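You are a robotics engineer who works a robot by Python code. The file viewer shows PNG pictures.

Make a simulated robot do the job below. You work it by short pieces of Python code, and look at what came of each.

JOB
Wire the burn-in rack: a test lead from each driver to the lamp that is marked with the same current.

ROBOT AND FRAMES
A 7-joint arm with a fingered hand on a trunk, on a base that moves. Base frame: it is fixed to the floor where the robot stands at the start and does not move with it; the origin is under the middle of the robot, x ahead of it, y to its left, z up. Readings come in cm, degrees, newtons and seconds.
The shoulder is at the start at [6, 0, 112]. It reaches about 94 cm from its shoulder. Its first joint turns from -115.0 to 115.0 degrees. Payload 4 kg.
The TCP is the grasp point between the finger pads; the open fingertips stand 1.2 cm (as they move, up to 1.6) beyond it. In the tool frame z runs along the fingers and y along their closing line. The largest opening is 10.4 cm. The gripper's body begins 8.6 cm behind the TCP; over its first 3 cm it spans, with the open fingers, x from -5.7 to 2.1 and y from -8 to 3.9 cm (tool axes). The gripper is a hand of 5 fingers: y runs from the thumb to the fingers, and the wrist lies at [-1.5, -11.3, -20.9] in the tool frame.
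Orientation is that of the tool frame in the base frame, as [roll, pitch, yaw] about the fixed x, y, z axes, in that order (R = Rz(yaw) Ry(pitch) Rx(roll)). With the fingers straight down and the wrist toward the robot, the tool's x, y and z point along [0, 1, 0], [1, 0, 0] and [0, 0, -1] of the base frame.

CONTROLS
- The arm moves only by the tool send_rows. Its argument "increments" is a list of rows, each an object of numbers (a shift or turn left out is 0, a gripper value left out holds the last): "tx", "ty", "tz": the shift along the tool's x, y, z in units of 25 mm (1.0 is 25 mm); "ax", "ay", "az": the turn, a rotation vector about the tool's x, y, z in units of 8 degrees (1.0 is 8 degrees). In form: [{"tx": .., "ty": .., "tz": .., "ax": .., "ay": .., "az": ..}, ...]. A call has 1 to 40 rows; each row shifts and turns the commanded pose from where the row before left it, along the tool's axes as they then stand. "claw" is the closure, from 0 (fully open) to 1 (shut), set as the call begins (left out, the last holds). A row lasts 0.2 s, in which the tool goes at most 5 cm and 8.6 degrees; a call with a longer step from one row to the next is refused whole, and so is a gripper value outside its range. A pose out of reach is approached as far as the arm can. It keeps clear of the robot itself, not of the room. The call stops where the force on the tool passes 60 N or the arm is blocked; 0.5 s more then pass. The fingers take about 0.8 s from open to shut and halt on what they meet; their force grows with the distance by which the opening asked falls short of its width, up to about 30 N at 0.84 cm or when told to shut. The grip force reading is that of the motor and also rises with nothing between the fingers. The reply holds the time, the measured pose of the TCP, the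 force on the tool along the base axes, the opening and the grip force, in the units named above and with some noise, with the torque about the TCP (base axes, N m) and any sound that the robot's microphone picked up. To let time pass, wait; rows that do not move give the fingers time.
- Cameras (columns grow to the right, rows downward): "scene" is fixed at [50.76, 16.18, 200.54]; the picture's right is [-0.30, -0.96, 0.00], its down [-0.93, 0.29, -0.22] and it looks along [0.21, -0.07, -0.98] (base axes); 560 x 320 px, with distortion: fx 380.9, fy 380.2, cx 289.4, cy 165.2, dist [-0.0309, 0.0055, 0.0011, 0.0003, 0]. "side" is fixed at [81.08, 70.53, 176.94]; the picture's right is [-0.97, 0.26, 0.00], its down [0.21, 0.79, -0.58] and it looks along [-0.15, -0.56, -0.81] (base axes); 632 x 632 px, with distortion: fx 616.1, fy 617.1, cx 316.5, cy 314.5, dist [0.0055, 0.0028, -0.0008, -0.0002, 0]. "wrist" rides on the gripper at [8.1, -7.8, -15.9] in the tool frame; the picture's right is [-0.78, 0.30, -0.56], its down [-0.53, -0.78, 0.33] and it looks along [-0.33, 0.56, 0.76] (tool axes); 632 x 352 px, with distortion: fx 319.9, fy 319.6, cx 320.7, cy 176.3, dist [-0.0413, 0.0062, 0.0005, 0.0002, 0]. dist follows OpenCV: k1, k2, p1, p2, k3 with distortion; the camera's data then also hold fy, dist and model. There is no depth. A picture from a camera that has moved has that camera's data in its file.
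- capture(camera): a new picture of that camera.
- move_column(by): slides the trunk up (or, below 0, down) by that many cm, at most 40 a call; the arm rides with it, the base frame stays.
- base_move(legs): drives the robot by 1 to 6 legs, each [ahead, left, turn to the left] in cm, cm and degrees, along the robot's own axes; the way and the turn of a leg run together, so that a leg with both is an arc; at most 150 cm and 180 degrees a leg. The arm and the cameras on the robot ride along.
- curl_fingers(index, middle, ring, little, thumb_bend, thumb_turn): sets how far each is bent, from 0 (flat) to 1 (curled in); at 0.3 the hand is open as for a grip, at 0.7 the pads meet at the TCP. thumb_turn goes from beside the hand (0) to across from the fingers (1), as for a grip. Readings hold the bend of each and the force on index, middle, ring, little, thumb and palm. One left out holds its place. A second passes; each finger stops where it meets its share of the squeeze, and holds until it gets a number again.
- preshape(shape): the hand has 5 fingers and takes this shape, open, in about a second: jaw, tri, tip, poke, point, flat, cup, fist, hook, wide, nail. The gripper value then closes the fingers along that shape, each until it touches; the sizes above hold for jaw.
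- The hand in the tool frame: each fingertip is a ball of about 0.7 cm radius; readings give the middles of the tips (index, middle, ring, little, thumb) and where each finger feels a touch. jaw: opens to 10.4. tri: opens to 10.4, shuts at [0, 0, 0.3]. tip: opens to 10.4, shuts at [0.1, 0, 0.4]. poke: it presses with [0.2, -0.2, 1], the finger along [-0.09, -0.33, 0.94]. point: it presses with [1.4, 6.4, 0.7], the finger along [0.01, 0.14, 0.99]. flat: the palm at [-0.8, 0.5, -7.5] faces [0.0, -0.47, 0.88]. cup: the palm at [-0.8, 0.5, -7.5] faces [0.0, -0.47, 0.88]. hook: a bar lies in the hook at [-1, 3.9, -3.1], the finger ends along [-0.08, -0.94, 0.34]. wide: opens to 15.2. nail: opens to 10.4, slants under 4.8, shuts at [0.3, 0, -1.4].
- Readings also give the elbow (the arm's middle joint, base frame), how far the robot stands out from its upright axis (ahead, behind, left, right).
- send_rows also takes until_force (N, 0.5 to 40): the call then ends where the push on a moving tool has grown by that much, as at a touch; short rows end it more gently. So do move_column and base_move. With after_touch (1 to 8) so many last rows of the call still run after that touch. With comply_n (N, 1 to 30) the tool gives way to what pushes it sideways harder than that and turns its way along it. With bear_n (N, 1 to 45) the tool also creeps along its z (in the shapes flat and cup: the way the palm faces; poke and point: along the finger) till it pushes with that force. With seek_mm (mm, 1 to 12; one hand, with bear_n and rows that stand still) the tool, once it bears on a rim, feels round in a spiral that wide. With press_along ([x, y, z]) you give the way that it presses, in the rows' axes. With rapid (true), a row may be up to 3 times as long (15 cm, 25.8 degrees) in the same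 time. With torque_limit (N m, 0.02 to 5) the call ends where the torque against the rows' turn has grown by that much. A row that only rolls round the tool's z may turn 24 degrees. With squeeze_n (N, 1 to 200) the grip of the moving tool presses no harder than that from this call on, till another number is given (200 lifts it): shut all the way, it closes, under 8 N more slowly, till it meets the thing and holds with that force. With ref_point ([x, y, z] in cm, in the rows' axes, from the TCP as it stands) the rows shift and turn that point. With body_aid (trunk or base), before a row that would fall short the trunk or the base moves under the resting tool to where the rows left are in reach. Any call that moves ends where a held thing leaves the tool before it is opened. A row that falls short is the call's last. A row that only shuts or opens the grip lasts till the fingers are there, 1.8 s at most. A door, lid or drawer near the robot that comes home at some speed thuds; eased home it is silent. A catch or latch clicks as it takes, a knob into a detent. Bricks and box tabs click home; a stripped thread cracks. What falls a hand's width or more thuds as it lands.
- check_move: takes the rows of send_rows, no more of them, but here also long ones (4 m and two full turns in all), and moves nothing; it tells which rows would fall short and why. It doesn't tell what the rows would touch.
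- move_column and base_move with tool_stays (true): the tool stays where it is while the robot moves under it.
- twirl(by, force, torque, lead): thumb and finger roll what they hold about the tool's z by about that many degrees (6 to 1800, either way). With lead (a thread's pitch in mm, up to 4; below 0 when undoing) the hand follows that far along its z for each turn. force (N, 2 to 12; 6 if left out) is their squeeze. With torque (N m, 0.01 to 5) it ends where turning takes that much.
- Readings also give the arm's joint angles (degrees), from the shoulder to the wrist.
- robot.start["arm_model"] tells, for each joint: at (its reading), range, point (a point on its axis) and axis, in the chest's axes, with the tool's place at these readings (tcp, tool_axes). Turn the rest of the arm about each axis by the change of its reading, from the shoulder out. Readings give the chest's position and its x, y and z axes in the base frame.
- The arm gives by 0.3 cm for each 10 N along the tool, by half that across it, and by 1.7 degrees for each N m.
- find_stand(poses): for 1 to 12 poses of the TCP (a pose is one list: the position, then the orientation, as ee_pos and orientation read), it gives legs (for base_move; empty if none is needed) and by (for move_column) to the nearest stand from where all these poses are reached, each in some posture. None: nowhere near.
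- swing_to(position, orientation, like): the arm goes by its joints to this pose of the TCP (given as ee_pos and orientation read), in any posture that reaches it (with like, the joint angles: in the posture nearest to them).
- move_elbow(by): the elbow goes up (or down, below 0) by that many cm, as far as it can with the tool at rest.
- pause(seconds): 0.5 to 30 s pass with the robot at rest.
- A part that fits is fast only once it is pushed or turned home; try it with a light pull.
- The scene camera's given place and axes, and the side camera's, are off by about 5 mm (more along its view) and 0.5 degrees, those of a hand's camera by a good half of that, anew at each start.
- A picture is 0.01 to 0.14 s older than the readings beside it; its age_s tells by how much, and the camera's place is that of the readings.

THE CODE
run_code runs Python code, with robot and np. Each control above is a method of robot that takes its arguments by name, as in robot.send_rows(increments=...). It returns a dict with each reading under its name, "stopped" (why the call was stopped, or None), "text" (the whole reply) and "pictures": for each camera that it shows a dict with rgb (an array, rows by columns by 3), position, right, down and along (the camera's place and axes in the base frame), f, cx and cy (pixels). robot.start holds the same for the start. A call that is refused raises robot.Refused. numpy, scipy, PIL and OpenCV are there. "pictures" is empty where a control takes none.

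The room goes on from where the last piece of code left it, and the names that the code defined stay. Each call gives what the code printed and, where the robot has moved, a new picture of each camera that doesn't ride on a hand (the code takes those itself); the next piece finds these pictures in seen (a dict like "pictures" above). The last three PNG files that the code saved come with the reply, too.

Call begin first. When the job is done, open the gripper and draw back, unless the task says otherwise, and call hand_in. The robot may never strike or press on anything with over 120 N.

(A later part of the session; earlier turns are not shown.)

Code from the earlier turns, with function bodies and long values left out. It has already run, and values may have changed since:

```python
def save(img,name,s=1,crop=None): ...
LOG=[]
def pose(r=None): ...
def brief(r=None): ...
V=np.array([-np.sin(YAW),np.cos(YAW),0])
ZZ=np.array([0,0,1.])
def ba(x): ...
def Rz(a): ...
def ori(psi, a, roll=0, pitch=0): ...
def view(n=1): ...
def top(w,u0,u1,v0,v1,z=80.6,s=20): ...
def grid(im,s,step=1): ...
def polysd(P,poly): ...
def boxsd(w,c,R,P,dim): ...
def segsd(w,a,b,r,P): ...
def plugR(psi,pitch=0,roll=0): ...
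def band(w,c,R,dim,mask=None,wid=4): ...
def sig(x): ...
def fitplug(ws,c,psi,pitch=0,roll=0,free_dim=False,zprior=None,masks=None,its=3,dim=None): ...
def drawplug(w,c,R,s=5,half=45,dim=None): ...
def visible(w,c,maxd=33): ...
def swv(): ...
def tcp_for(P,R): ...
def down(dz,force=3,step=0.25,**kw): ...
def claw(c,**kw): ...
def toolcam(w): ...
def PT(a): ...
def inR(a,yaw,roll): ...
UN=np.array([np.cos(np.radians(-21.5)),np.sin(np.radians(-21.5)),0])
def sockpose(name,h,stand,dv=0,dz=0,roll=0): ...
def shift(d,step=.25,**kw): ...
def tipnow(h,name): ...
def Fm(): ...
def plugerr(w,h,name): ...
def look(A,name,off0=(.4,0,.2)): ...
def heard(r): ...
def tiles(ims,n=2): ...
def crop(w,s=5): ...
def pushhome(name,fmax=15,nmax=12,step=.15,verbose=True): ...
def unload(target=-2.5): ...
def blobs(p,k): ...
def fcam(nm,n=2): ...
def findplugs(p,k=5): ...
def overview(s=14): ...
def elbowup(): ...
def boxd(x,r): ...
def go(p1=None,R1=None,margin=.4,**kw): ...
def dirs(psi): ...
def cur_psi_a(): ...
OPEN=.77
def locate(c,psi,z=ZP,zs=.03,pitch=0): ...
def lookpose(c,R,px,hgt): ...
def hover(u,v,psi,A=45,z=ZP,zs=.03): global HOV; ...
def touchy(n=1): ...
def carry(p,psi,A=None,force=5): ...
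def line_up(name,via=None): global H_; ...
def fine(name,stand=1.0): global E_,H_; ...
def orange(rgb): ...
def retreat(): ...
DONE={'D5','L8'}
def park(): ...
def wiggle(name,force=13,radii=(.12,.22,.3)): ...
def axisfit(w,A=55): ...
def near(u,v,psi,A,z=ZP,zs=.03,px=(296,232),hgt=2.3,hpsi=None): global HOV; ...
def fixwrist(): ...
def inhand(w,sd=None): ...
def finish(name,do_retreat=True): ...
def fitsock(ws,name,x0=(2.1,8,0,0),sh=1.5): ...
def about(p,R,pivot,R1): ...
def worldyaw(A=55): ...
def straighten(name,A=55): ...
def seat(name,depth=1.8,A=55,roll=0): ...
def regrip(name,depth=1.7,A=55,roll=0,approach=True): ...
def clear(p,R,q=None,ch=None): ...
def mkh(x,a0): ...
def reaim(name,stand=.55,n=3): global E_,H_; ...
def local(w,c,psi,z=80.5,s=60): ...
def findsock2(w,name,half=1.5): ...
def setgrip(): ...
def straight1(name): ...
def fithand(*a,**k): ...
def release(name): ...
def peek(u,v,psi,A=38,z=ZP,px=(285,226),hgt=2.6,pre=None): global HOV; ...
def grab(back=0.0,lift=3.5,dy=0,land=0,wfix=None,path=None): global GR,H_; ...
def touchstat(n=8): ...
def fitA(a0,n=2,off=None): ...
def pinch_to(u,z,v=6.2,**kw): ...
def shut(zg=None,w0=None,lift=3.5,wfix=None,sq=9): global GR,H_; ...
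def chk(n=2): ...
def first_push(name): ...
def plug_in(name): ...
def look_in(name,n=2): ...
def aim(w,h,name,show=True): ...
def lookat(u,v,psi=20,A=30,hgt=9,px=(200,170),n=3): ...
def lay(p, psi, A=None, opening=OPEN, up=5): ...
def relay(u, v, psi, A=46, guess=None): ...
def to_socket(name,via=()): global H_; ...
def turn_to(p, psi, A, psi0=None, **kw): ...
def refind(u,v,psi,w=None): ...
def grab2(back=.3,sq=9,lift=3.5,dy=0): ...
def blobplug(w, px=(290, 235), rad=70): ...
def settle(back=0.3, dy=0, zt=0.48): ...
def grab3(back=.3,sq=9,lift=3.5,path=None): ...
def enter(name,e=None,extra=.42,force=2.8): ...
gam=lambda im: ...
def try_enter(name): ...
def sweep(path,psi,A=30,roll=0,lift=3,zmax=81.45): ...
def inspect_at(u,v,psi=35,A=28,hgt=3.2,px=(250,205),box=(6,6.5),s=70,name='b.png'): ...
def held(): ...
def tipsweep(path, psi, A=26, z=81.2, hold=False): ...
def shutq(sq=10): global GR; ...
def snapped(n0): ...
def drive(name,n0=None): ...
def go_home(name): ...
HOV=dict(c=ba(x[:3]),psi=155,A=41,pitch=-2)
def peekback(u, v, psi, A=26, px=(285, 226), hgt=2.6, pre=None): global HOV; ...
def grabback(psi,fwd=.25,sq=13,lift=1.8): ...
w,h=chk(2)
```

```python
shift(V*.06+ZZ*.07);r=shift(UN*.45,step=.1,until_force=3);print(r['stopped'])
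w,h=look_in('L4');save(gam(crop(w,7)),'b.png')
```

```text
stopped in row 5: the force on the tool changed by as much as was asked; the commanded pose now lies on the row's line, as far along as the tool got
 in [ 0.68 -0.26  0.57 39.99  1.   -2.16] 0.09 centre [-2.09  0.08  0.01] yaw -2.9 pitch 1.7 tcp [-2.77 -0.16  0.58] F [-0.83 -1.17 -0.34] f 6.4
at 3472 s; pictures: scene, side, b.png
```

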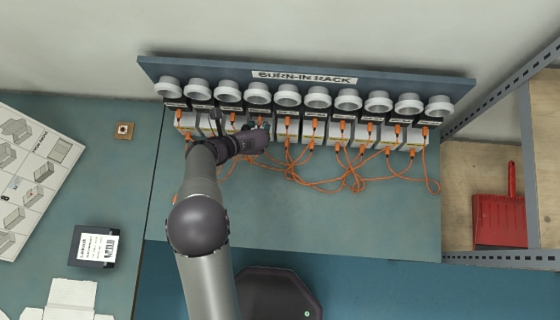

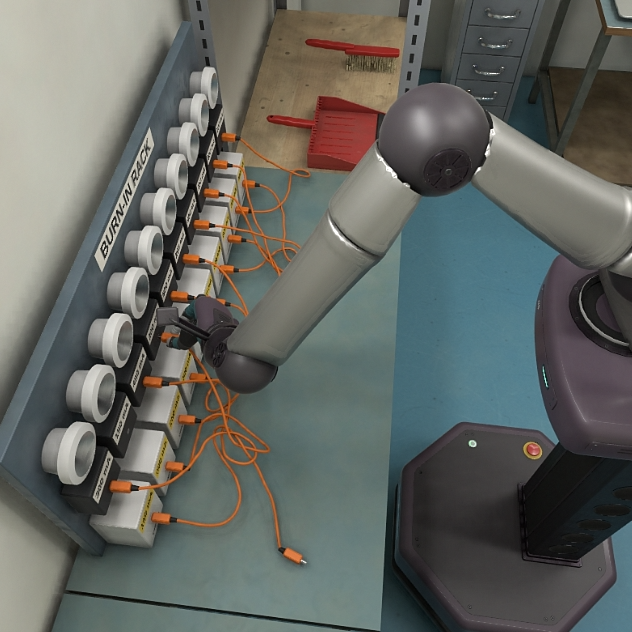

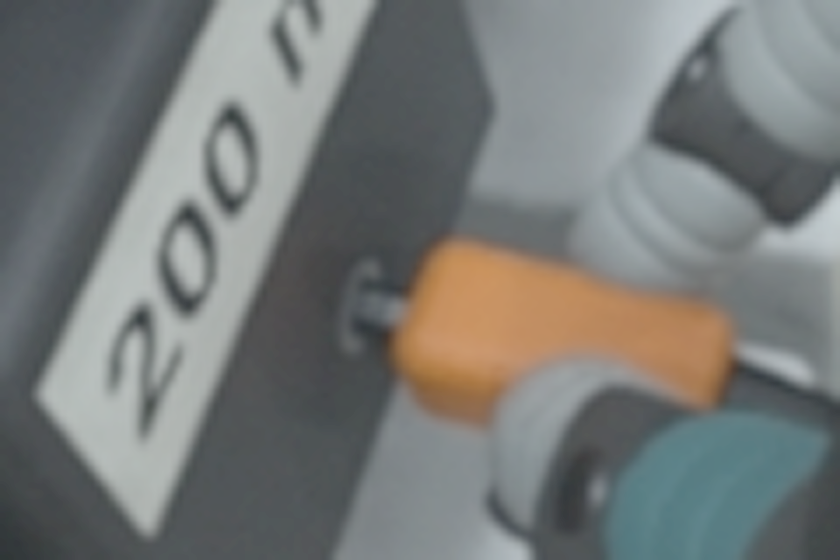

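```python
shift(-V*.05);go_home('L4')
```

```text
grip raised [10.4, 0.1, 0.1, 0.0, 10.6, 0.0]
 push [(-3.2, 0.3, 0.4, -2.56), (-5.6, 0.3, 0.4, -2.52), (-8.2, -0.1, 0.4, -2.41)]
 in [ 0.52 -0.25  0.55 38.97 -2.67 -3.57] 0.13 centre [-1.89 -0.02  0.13] yaw 0.7 pitch 2.6 tcp [-2.41 -0.25  0.67] F [-7.99 -0.24  0.76] f 25.0
 wiggle 0.1 [-7.76  0.05  1.  ] [-2.05 -0.33  0.55] [] None
   [ 0.56 -0.22  0.56 37.46 -2.85  0.32] 0.12 centre [-1.49 -0.12  0.  ] yaw 0.9 pitch 4.1 [-7.36  0.27  0.85] 23.9 [ 0.06 -0.87  0.22]
 wiggle 0.1 [-12.9    1.35   2.6 ] [-1.86 -0.34  0.6 ] ['heard: snap'] None
   [ 0.49 -0.25  0.55 36.94 -2.78 -2.44] 0.12 centre [-1.39 -0.12  0.05] yaw 0.2 pitch 1.8 [-13.13   2.01   0.65] 22.7 [-0.03 -0.83  0.19]
L4 SNAP
at 3501 s; pictures: scene, side, b.png, c.png
```

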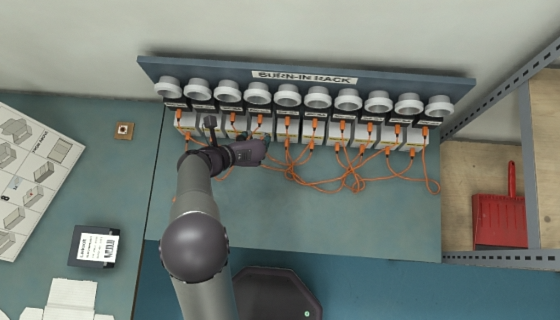

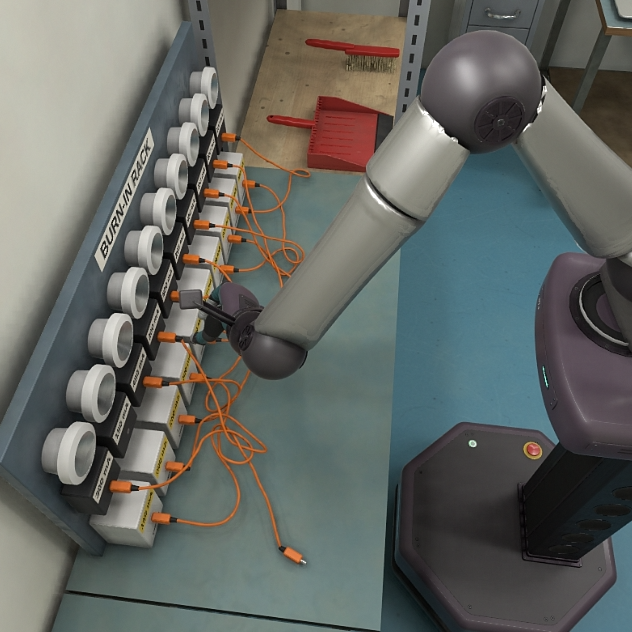

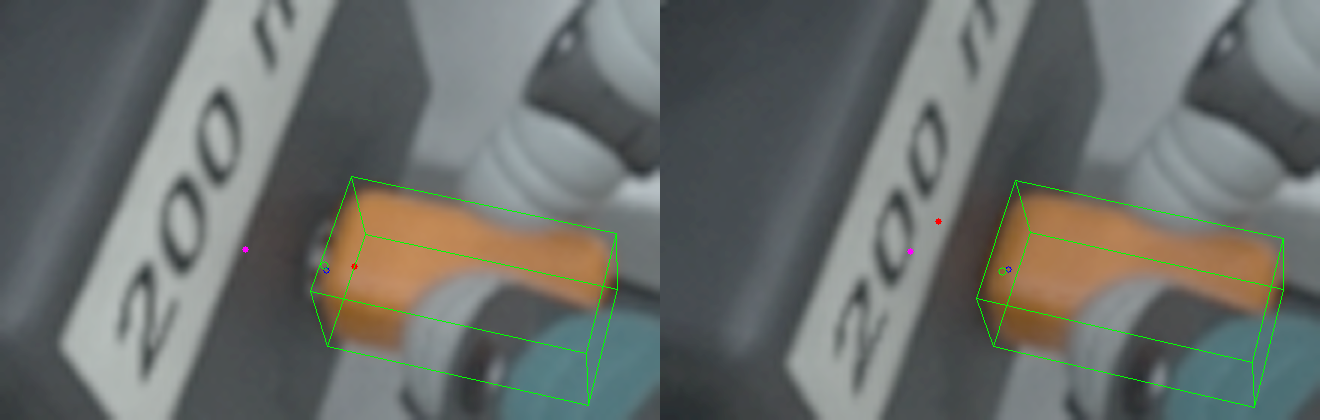

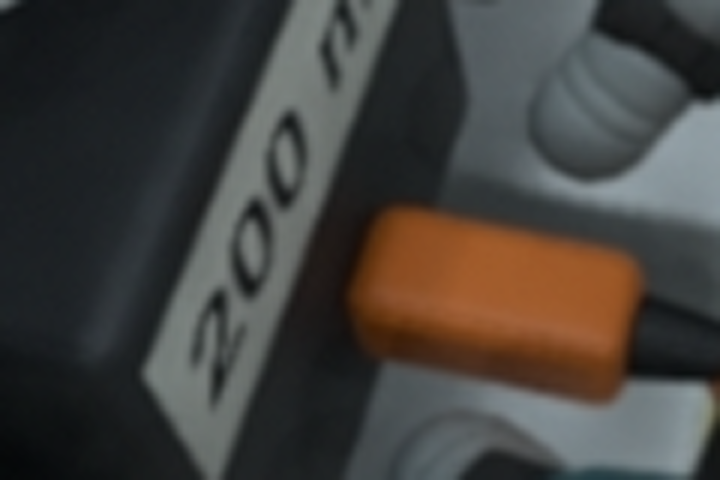

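```python
go(ba([58,50,102]),fix=False,quiet=True,until_force=5)
turn_to(ba([54,58,96]),70,36);elbowup();claw(OPEN)
pl=overview();q=[p for p in pl if p[0]<66][0];print(q)
ps=q[2]%360
x=peek(q[0],q[1],ps,A=40,pre=[56,68,91])
```

```text
0:(55.8,72.2,156) 1:(76.8,69.2,-6) 2:(76.7,60.9,-11) 3:(76.8,52.4,-4) 4:(76.8,35.9,-5) 5:(77.0,27.7,-8) 6:(77.0,19.3,-14) 7:(76.8,11.0,-10)
(np.float64(55.764444760773955), np.float64(72.20640850445191), np.float64(155.9898278874112))
 peek [ 55.93  72.06  80.66 156.04  -1.85  -3.4 ] 0.12 [548] t3520 p[79.58, 43.45, 83.51] o[179.6, -39.8, 134.7] F[-0.53, -0.14, -0.05] gap2.53 gf0.1 q[-4, 79, 11, 70, -128, -56, 94] stop:None 12 (np.float64(4.864307294422332), 'table', 8)
at 3520 s; pictures: scene, side, ov.png, a.png, w.png
```

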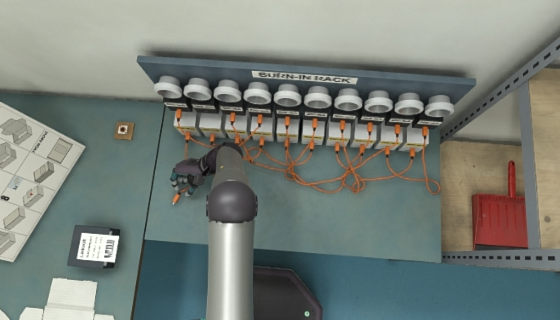

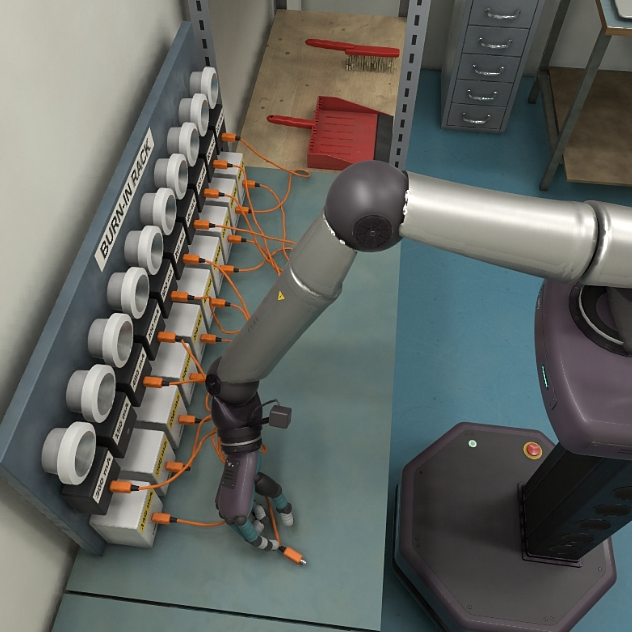

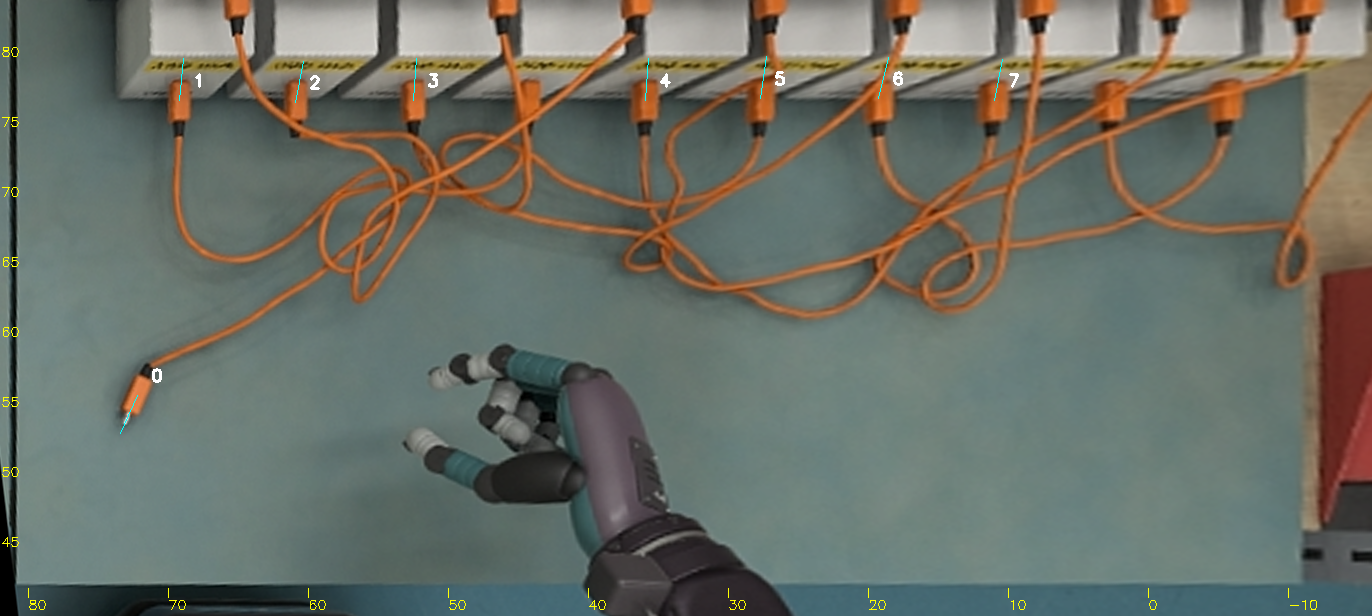

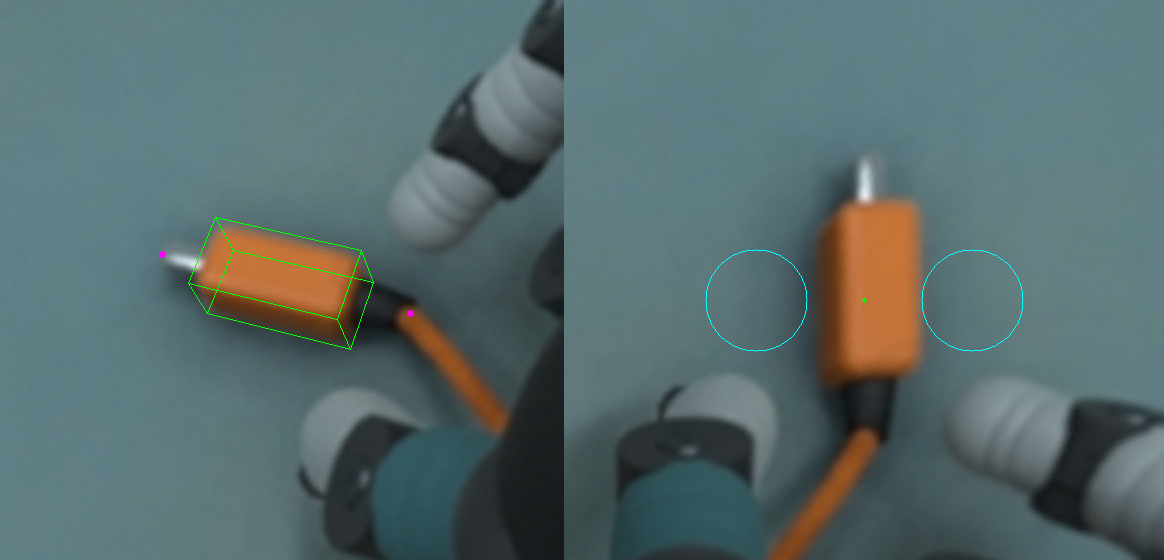

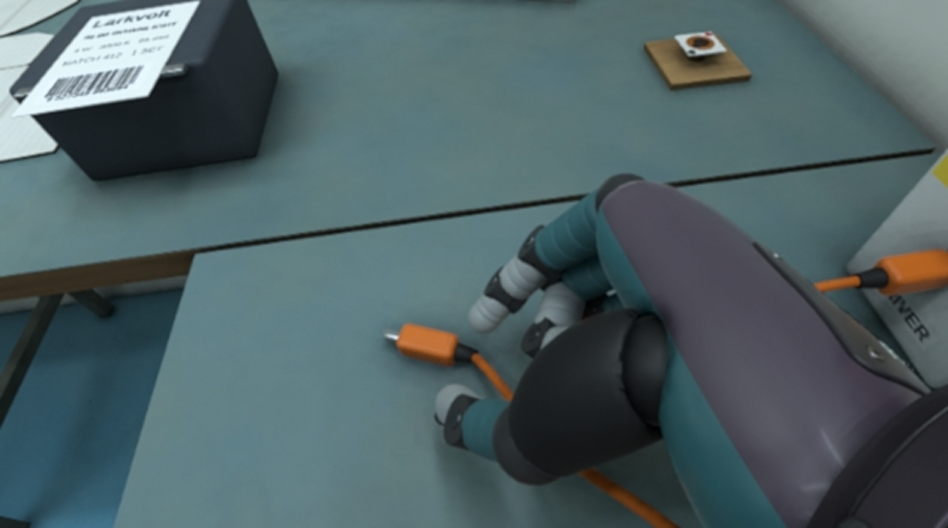

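```python
HOV['A']=42
grab3(back=.35,sq=15,lift=3)
GR['A']=42
carry(ba([58,71.5,87]),110);chk(1)
carry(ba([61.5,70,93]),60);w,h=chk(2);save(w,'w.png',1.5)
```

```text
down z 81.13 [1.3, 0.0, 0.1, 0.0, 0.4, 0.1] [[-0.64, 1.98, 1.11], None, None, None, [-0.59, -2.15, 1.07]]
 at [56.59 71.86 81.  ] [0.6, 0.0, 0.1, 0.0, 2.9, 0.0]
  bottom z 81.22 [ 56.02  72.1   80.65 157.95  -1.69  -7.52] 0.15 err -0.07 0.05 [2.2, 0.0, 0.0, 0.0, 2.9, 0.1]
 shut 0.72 15.0 [14.7, 0.0, 0.0, 0.0, 16.8, 0.1] [[0.21, 0.52, 0.43], None, None, None, [0.19, -0.94, 0.43]]
 held [ 0.82 -0.24  0.56 42.06 -2.09 -3.97] 0.09 w0 0.58 gf 7.1 gap 0.65 F [ 0.27 -0.06 -0.32] [0.06, 0.86, 0.39] [0.02, -1.33, 0.32]
  chk [57.8 71.4 87. ] [ 0.86 -0.24  0.52 40.88 -0.25 -2.06] 0.08 F [ 0.33  0.16 -0.58] f 6.8 0.65 [0.06, 0.86, 0.39] [0.19, -1.44, 0.36]
  chk [61.4 70.1 92.8] [ 0.82 -0.26  0.46 38.88 -1.76 -1.79] 0.16 F [ 0.26  0.26 -0.02] f 6.8 0.65 [0.06, 0.86, 0.39] [0.19, -1.44, 0.36]
at 3542 s; pictures: scene, side, b.png, w.png
```

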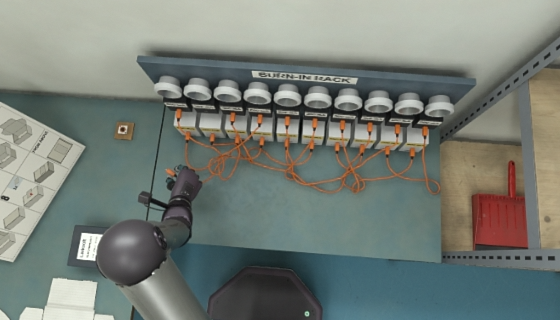

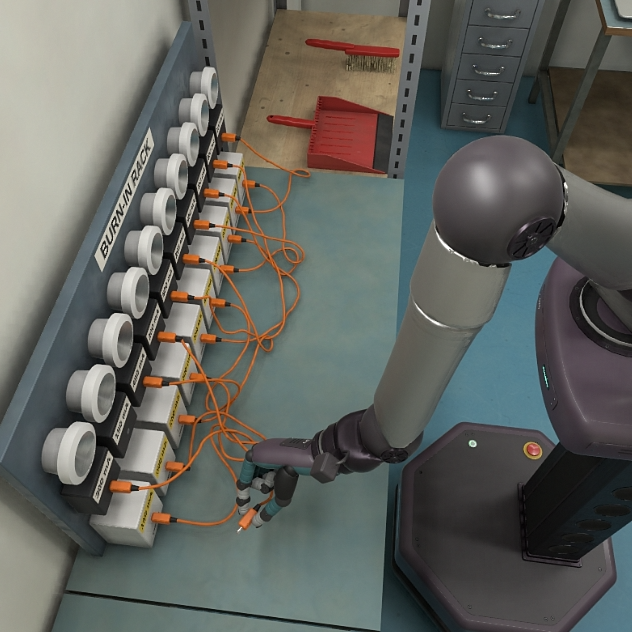

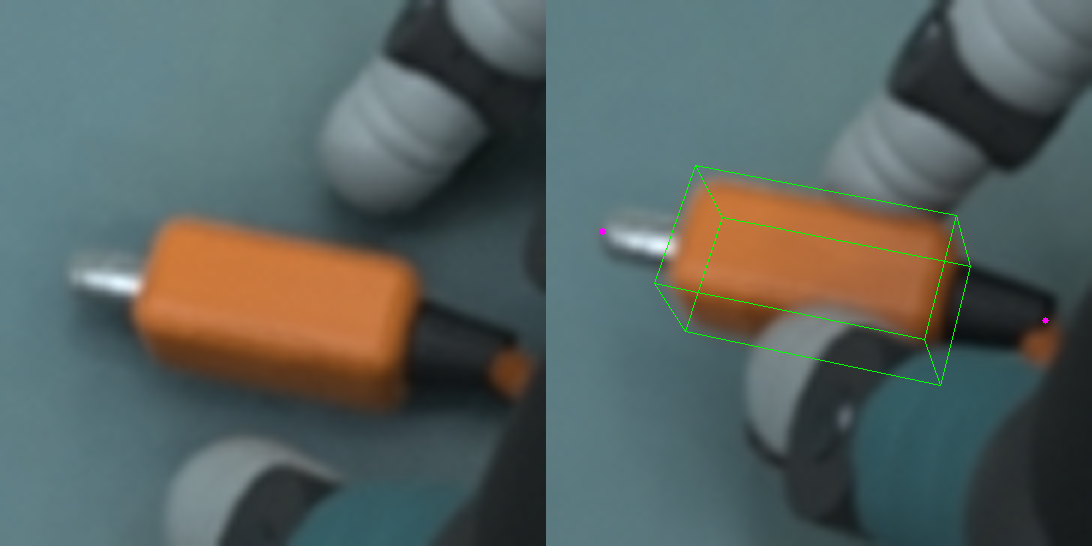

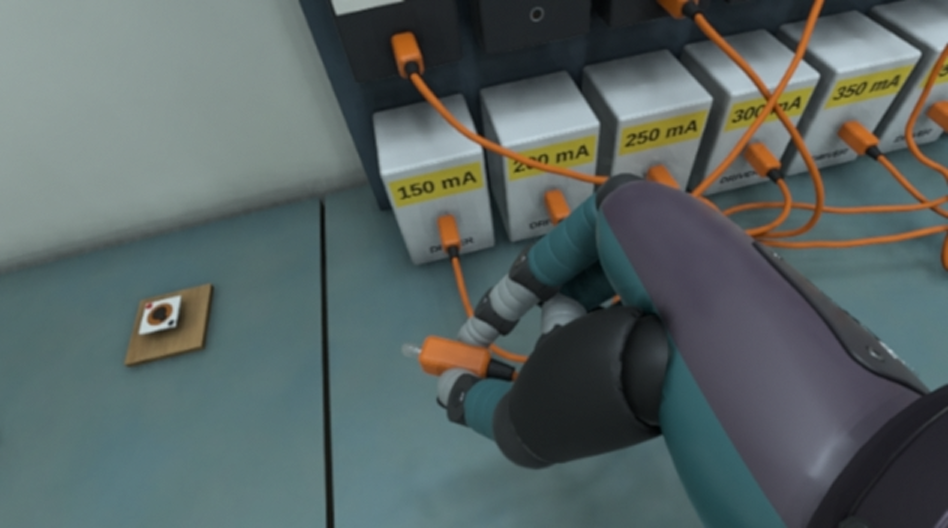

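```python
carry(ba([66,66,97.3]),25);chk(1)
carry(ba([70.5,63,97.3]),3);chk(1)
carry(ba([73.5,62.2,97]),0);elbowup();w,h=chk(2)
save(w,'w.png',1.5);save(h['im'],'b.png');print(brief(),swv(),clear(*pose()))
```

```text
chk [65.9 65.9 97.3] [ 0.85 -0.27  0.43 40.25  2.75  9.9 ] 0.24 F [ 0.24 -0.11 -0.02] f 6.8 0.65 [0.06, 0.86, 0.39] [0.19, -1.44, 0.36]
  chk [70.6 63.  97.5] [ 0.81 -0.25  0.45 37.78 -2.94 -3.93] 0.12 F [0.12 0.56 0.04] f 6.8 0.65 [0.06, 0.86, 0.39] [0.19, -1.44, 0.36]
  chk [73.6 62.3 97. ] [ 0.84 -0.22  0.54 40.64 -0.33 -2.62] 0.09 F [-0.1   0.27 -0.03] f 6.9 0.65 [0.06, 0.86, 0.39] [0.19, -1.44, 0.36]
t3552 p[91.34, 30.84, 96.96] o[-179.7, -42.2, -21.7] F[0.01, 0.29, -0.03] gap0.65 gf6.8 q[-33, 60, 3, 81, 108, -59, 10] stop:None 2.3417691633243947 (np.float64(7.102478104344195), 'lamps', 11)
at 3552 s; pictures: scene, side, w.png, b.png
```

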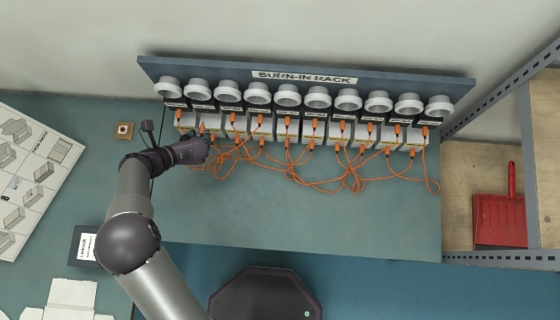

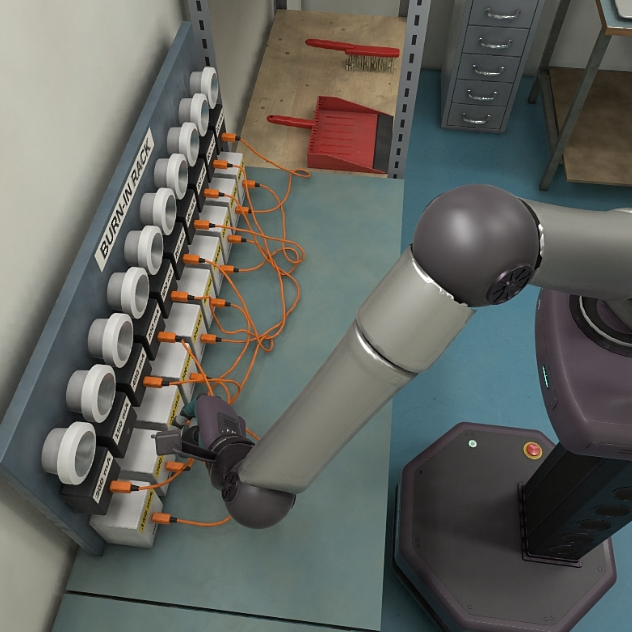

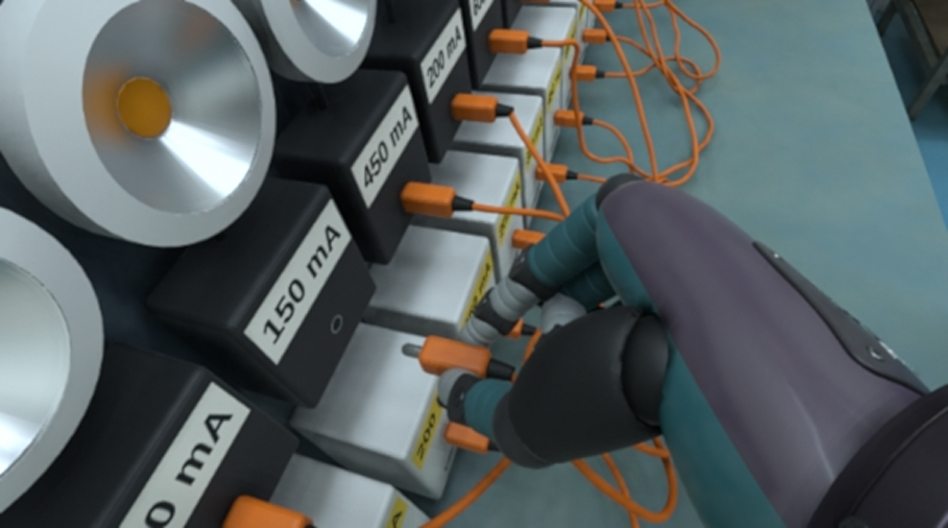

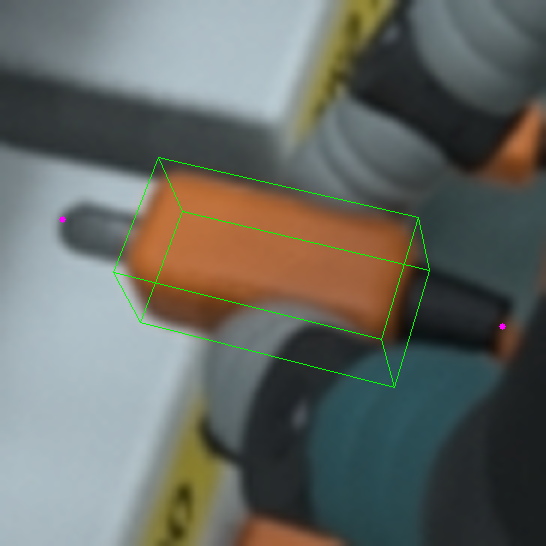

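```python
GR['A']=40.6;GR.pop('best',None)
fine('L2');try_enter('L2')
```

```text
b [ 0.83 -0.21  0.57 40.67 -0.38 -2.68] 0.09
 c [ 0.86 -0.29  0.59 40.85  0.21 -7.23] 0.1 aim [ 1.08 -0.06  0.03] 0.9 [-1.79  1.15] F [-0.05  0.05 -0.02] t3555 p[93.32, 29.6, 96.94] o[-179.9, -40.6, -22.1] F[-0.03, 0.07, -0.02] gap0.58 gf6.7 q[-31, 62, 4, 75, 110, -60, 4] stop:None 3
  reaim [ 0.53 -0.04  0.02] side 0.05 0.88
 enter depth 0.23 [ 0.34 -0.05  0.07] F [-2.04 -0.3  -0.07] [] 
 in [ 0.81 -0.25  0.55 41.2   0.77 -4.12] 0.1 centre [-2.16 -0.16  0.03] yaw -1.3 pitch -0.6 tcp [-2.97 -0.4   0.58] F [-2.08 -0.6   0.01] f 8.7
at 3560 s; pictures: scene, side, a.png, w.png, b.png
```

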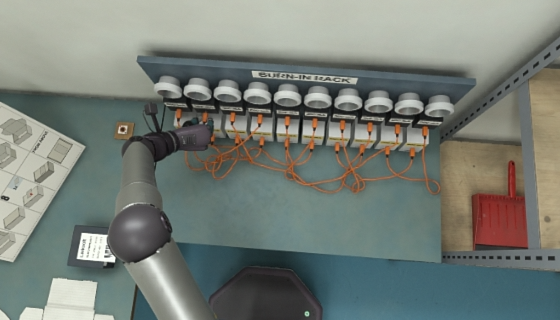

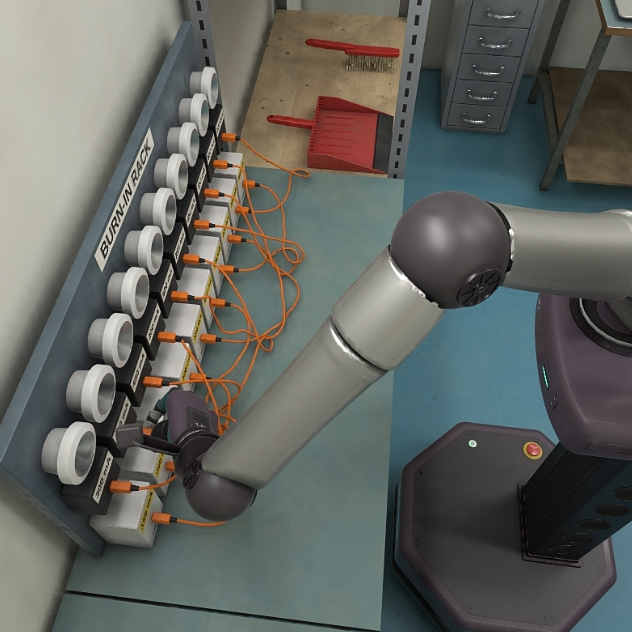

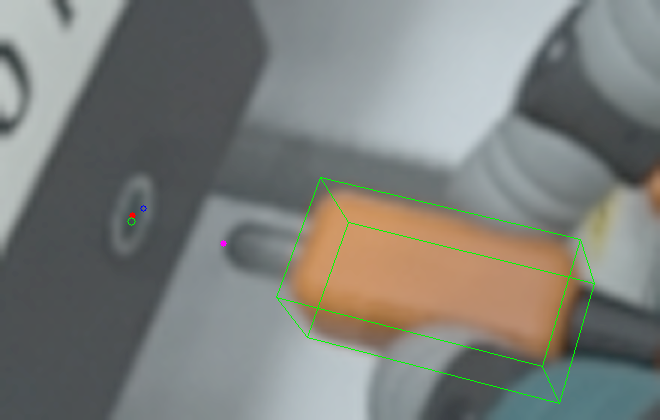

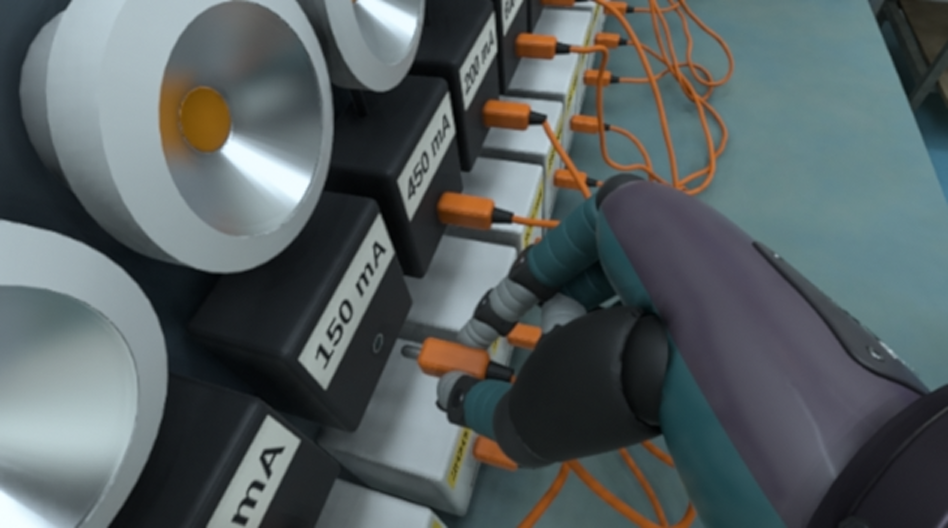

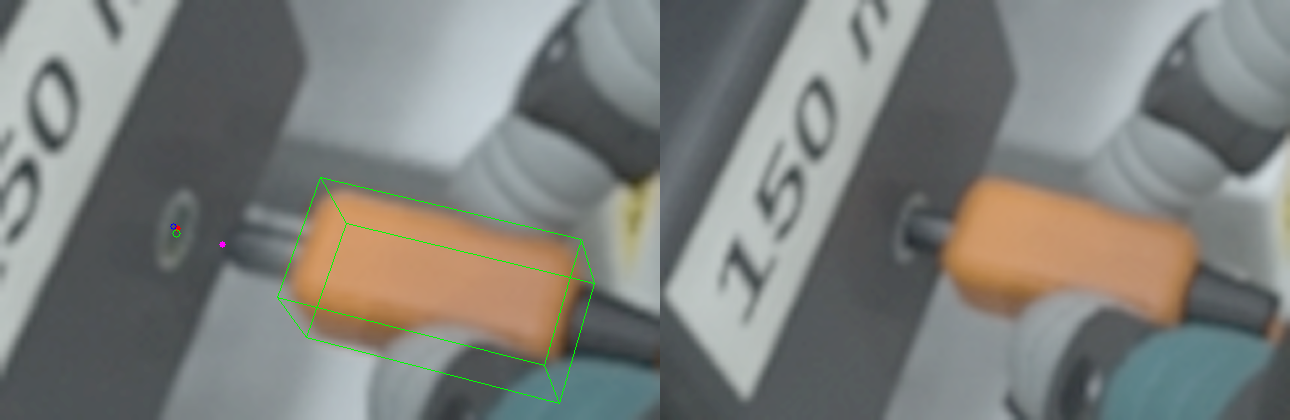

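```python
go_home('L2')
```

```text
grip raised [11.0, 0.1, 0.1, 0.0, 11.6, 0.0]
 push [(-2.4, 0.5, 0.4, -2.7), (-5.9, -0.5, 0.4, -2.51), (-6.4, 0.3, 0.8, -2.47), (-8.6, 0.3, 1.2, -2.43)]
 in [ 0.65 -0.23  0.53 40.92 -1.81 -2.67] 0.11 centre [-1.78 -0.04  0.09] yaw 1.4 pitch -0.5 tcp [-2.43 -0.27  0.62] F [-8.84  0.3   0.73] f 26.1
 wiggle 0.1 [-7.78 -0.18  1.4 ] [-2.08 -0.49  0.59] ['heard: snap'] None
   [ 0.69 -0.23  0.54 37.96 -1.53 -2.7 ] 0.11 centre [-1.37 -0.26  0.03] yaw 1.1 pitch 2.4 [-8.33  0.34  1.41] 24.1 [ 0.2  -1.23  0.3 ]
L2 SNAP
at 3584 s; pictures: scene, side, b.png, c.png
```

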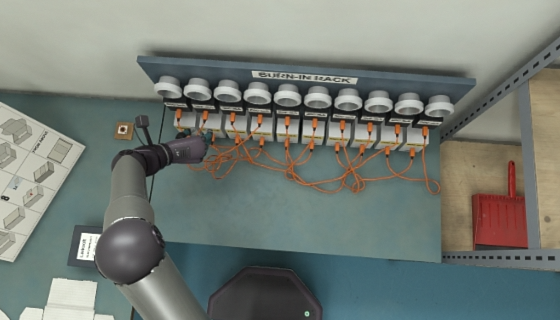

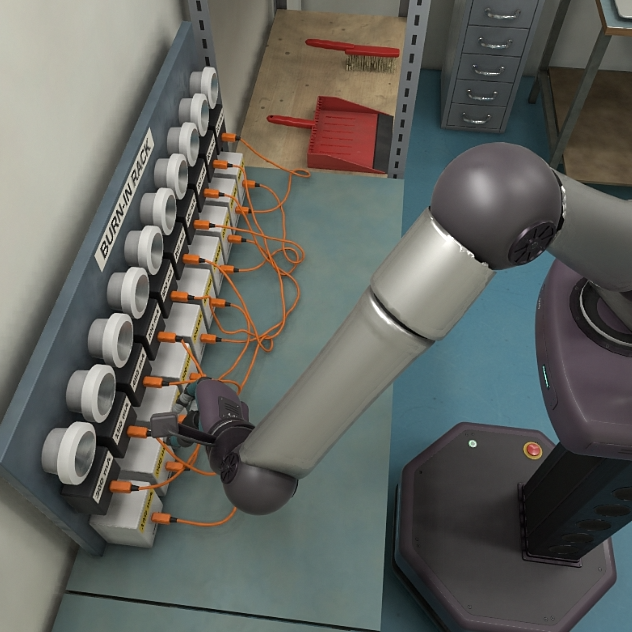

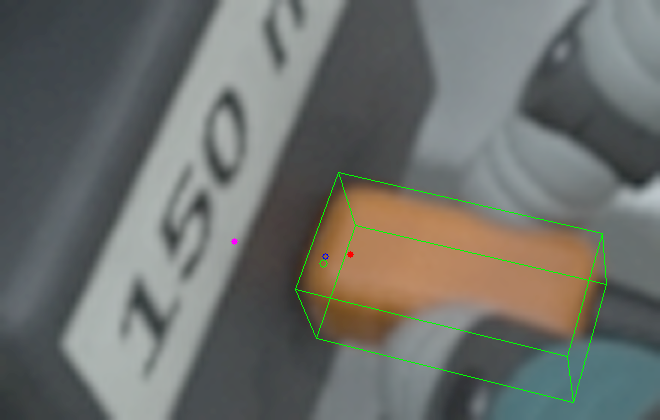

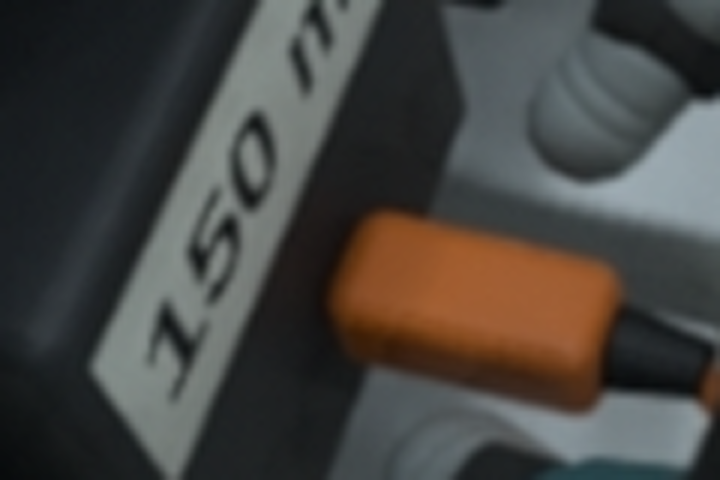

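```python
go(ba([58,62,102]),fix=False,quiet=True,until_force=5)
print(sorted(DONE),len(DONE),sum(1 for r in LOG if any('snap' in x for x in heard(r))),[(r['t'],heard(r)) for r in LOG if heard(r) and not any('snap' in x for x in heard(r))])
turn_to(ba([56,52,97]),62,46);elbowup()
VW=[]
for i,v in enumerate((48,32)):
    go(ba([60,v,96]),ori(62,46),fix=False,quiet=True,until_force=4)
    w=view(4);VW.append(w);save(w,'v%d.png'%i,2.4)
```

```text
['D1', 'D10', 'D2', 'D3', 'D4', 'D5', 'D6', 'D7', 'D8', 'D9', 'L1', 'L10', 'L2', 'L3', 'L4', 'L5', 'L6', 'L7', 'L8', 'L9'] 20 20 []
at 3605 s; pictures: scene, side, v0.png, v1.png
```

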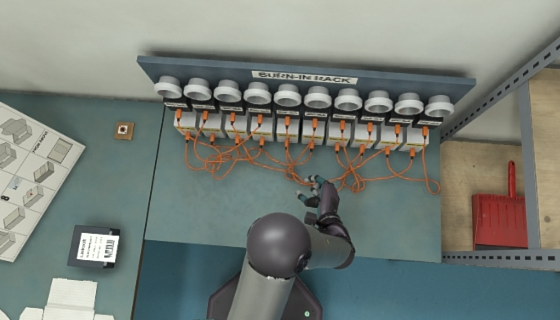

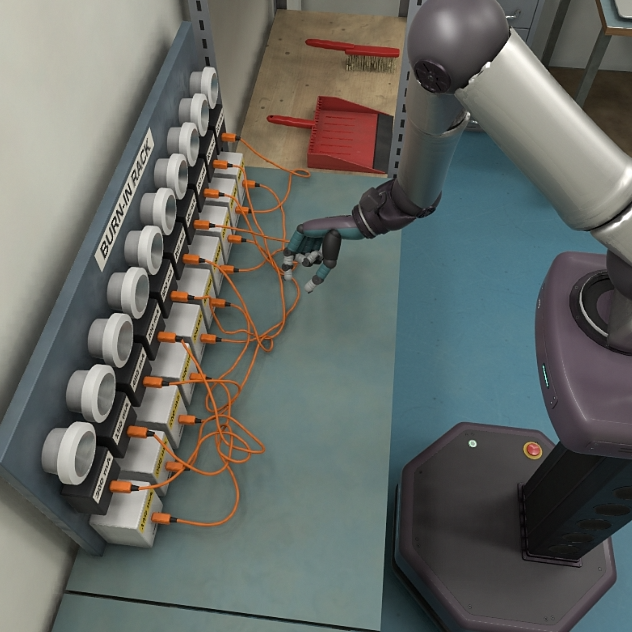

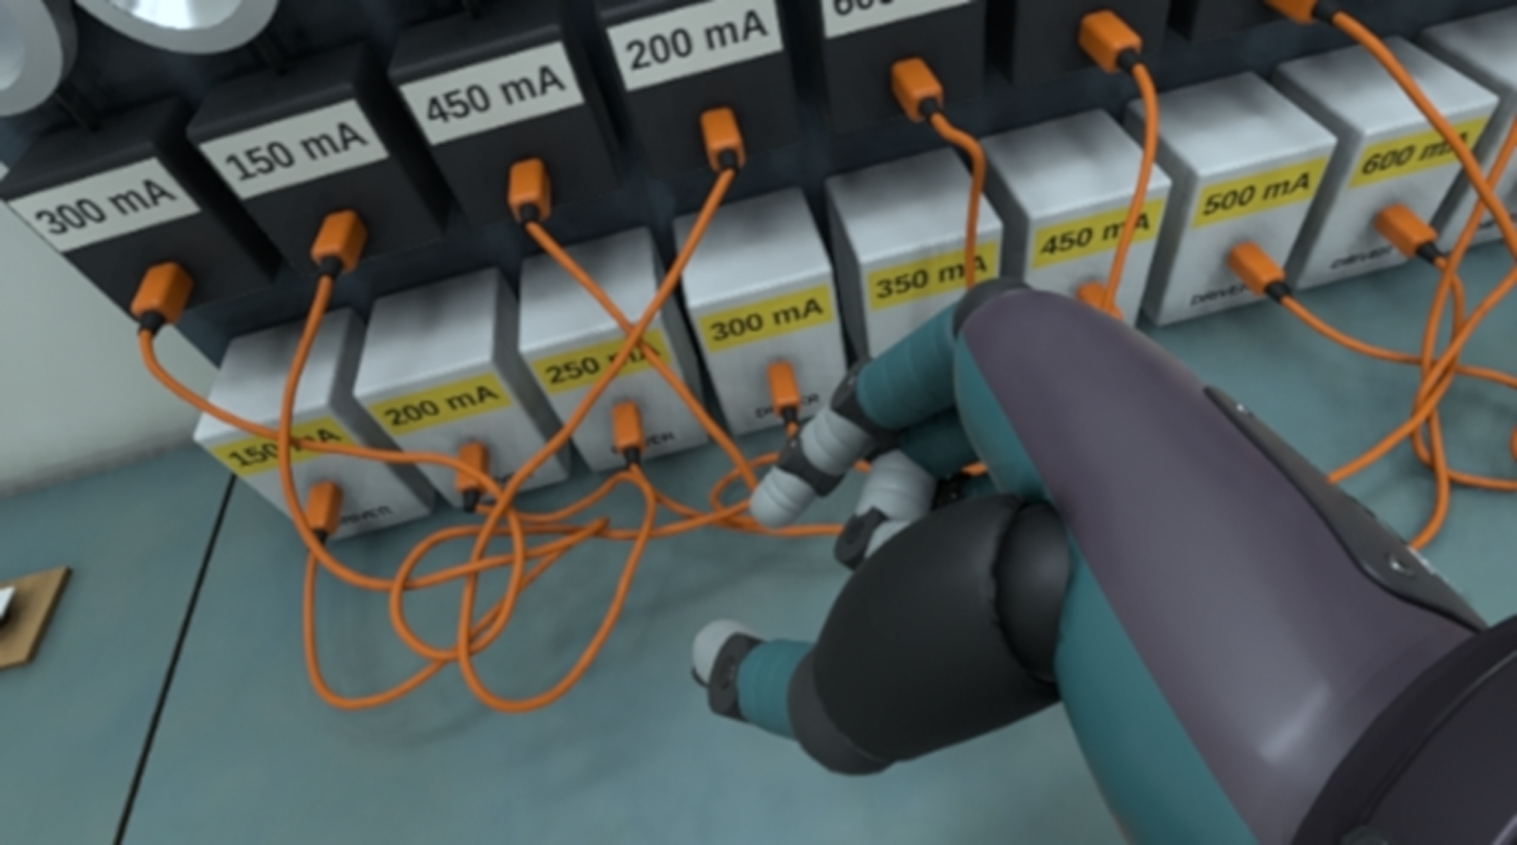

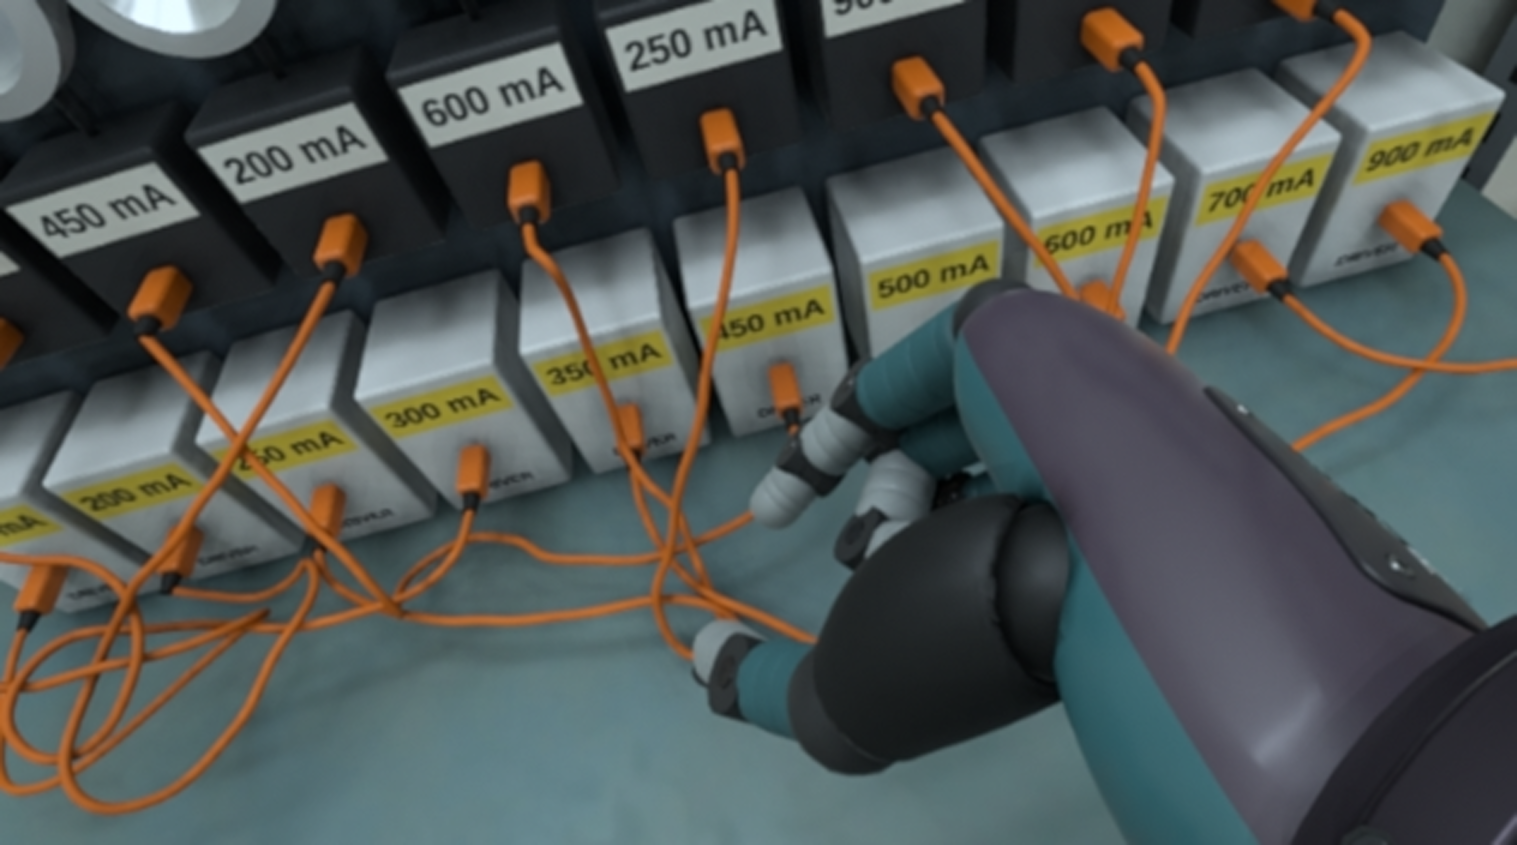

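```python
for i,(u,v,z) in enumerate(((61,22,92),(61,6,95))):
    go(ba([u,v,z]),ori(55,44),fix=False,quiet=True,until_force=4);print(brief(),clear(*pose()),swv())
    w=view(4);VW.append(w);save(w,'v%d.png'%(i+2),2.4)
```

```text
t3610 p[64.71, -1.97, 91.95] o[180.0, -44.2, 33.5] F[0.1, 0.3, 1.0] gap2.66 gf0.1 q[24, 63, -26, 105, -56, -64, 87] stop:None (np.float64(12.697318676816735), 'table', 8) -24.551184484806026
t3618 p[59.07, -16.82, 94.94] o[179.9, -44.0, 33.6] F[0.6, 0.1, -0.5] gap2.66 gf0.0 q[37, 69, -32, 80, -72, -68, 106] stop:None (np.float64(8.379648770801788), 'post1', 2) -30.867799375925433
at 3619 s; pictures: scene, side, v2.png, v3.png
```

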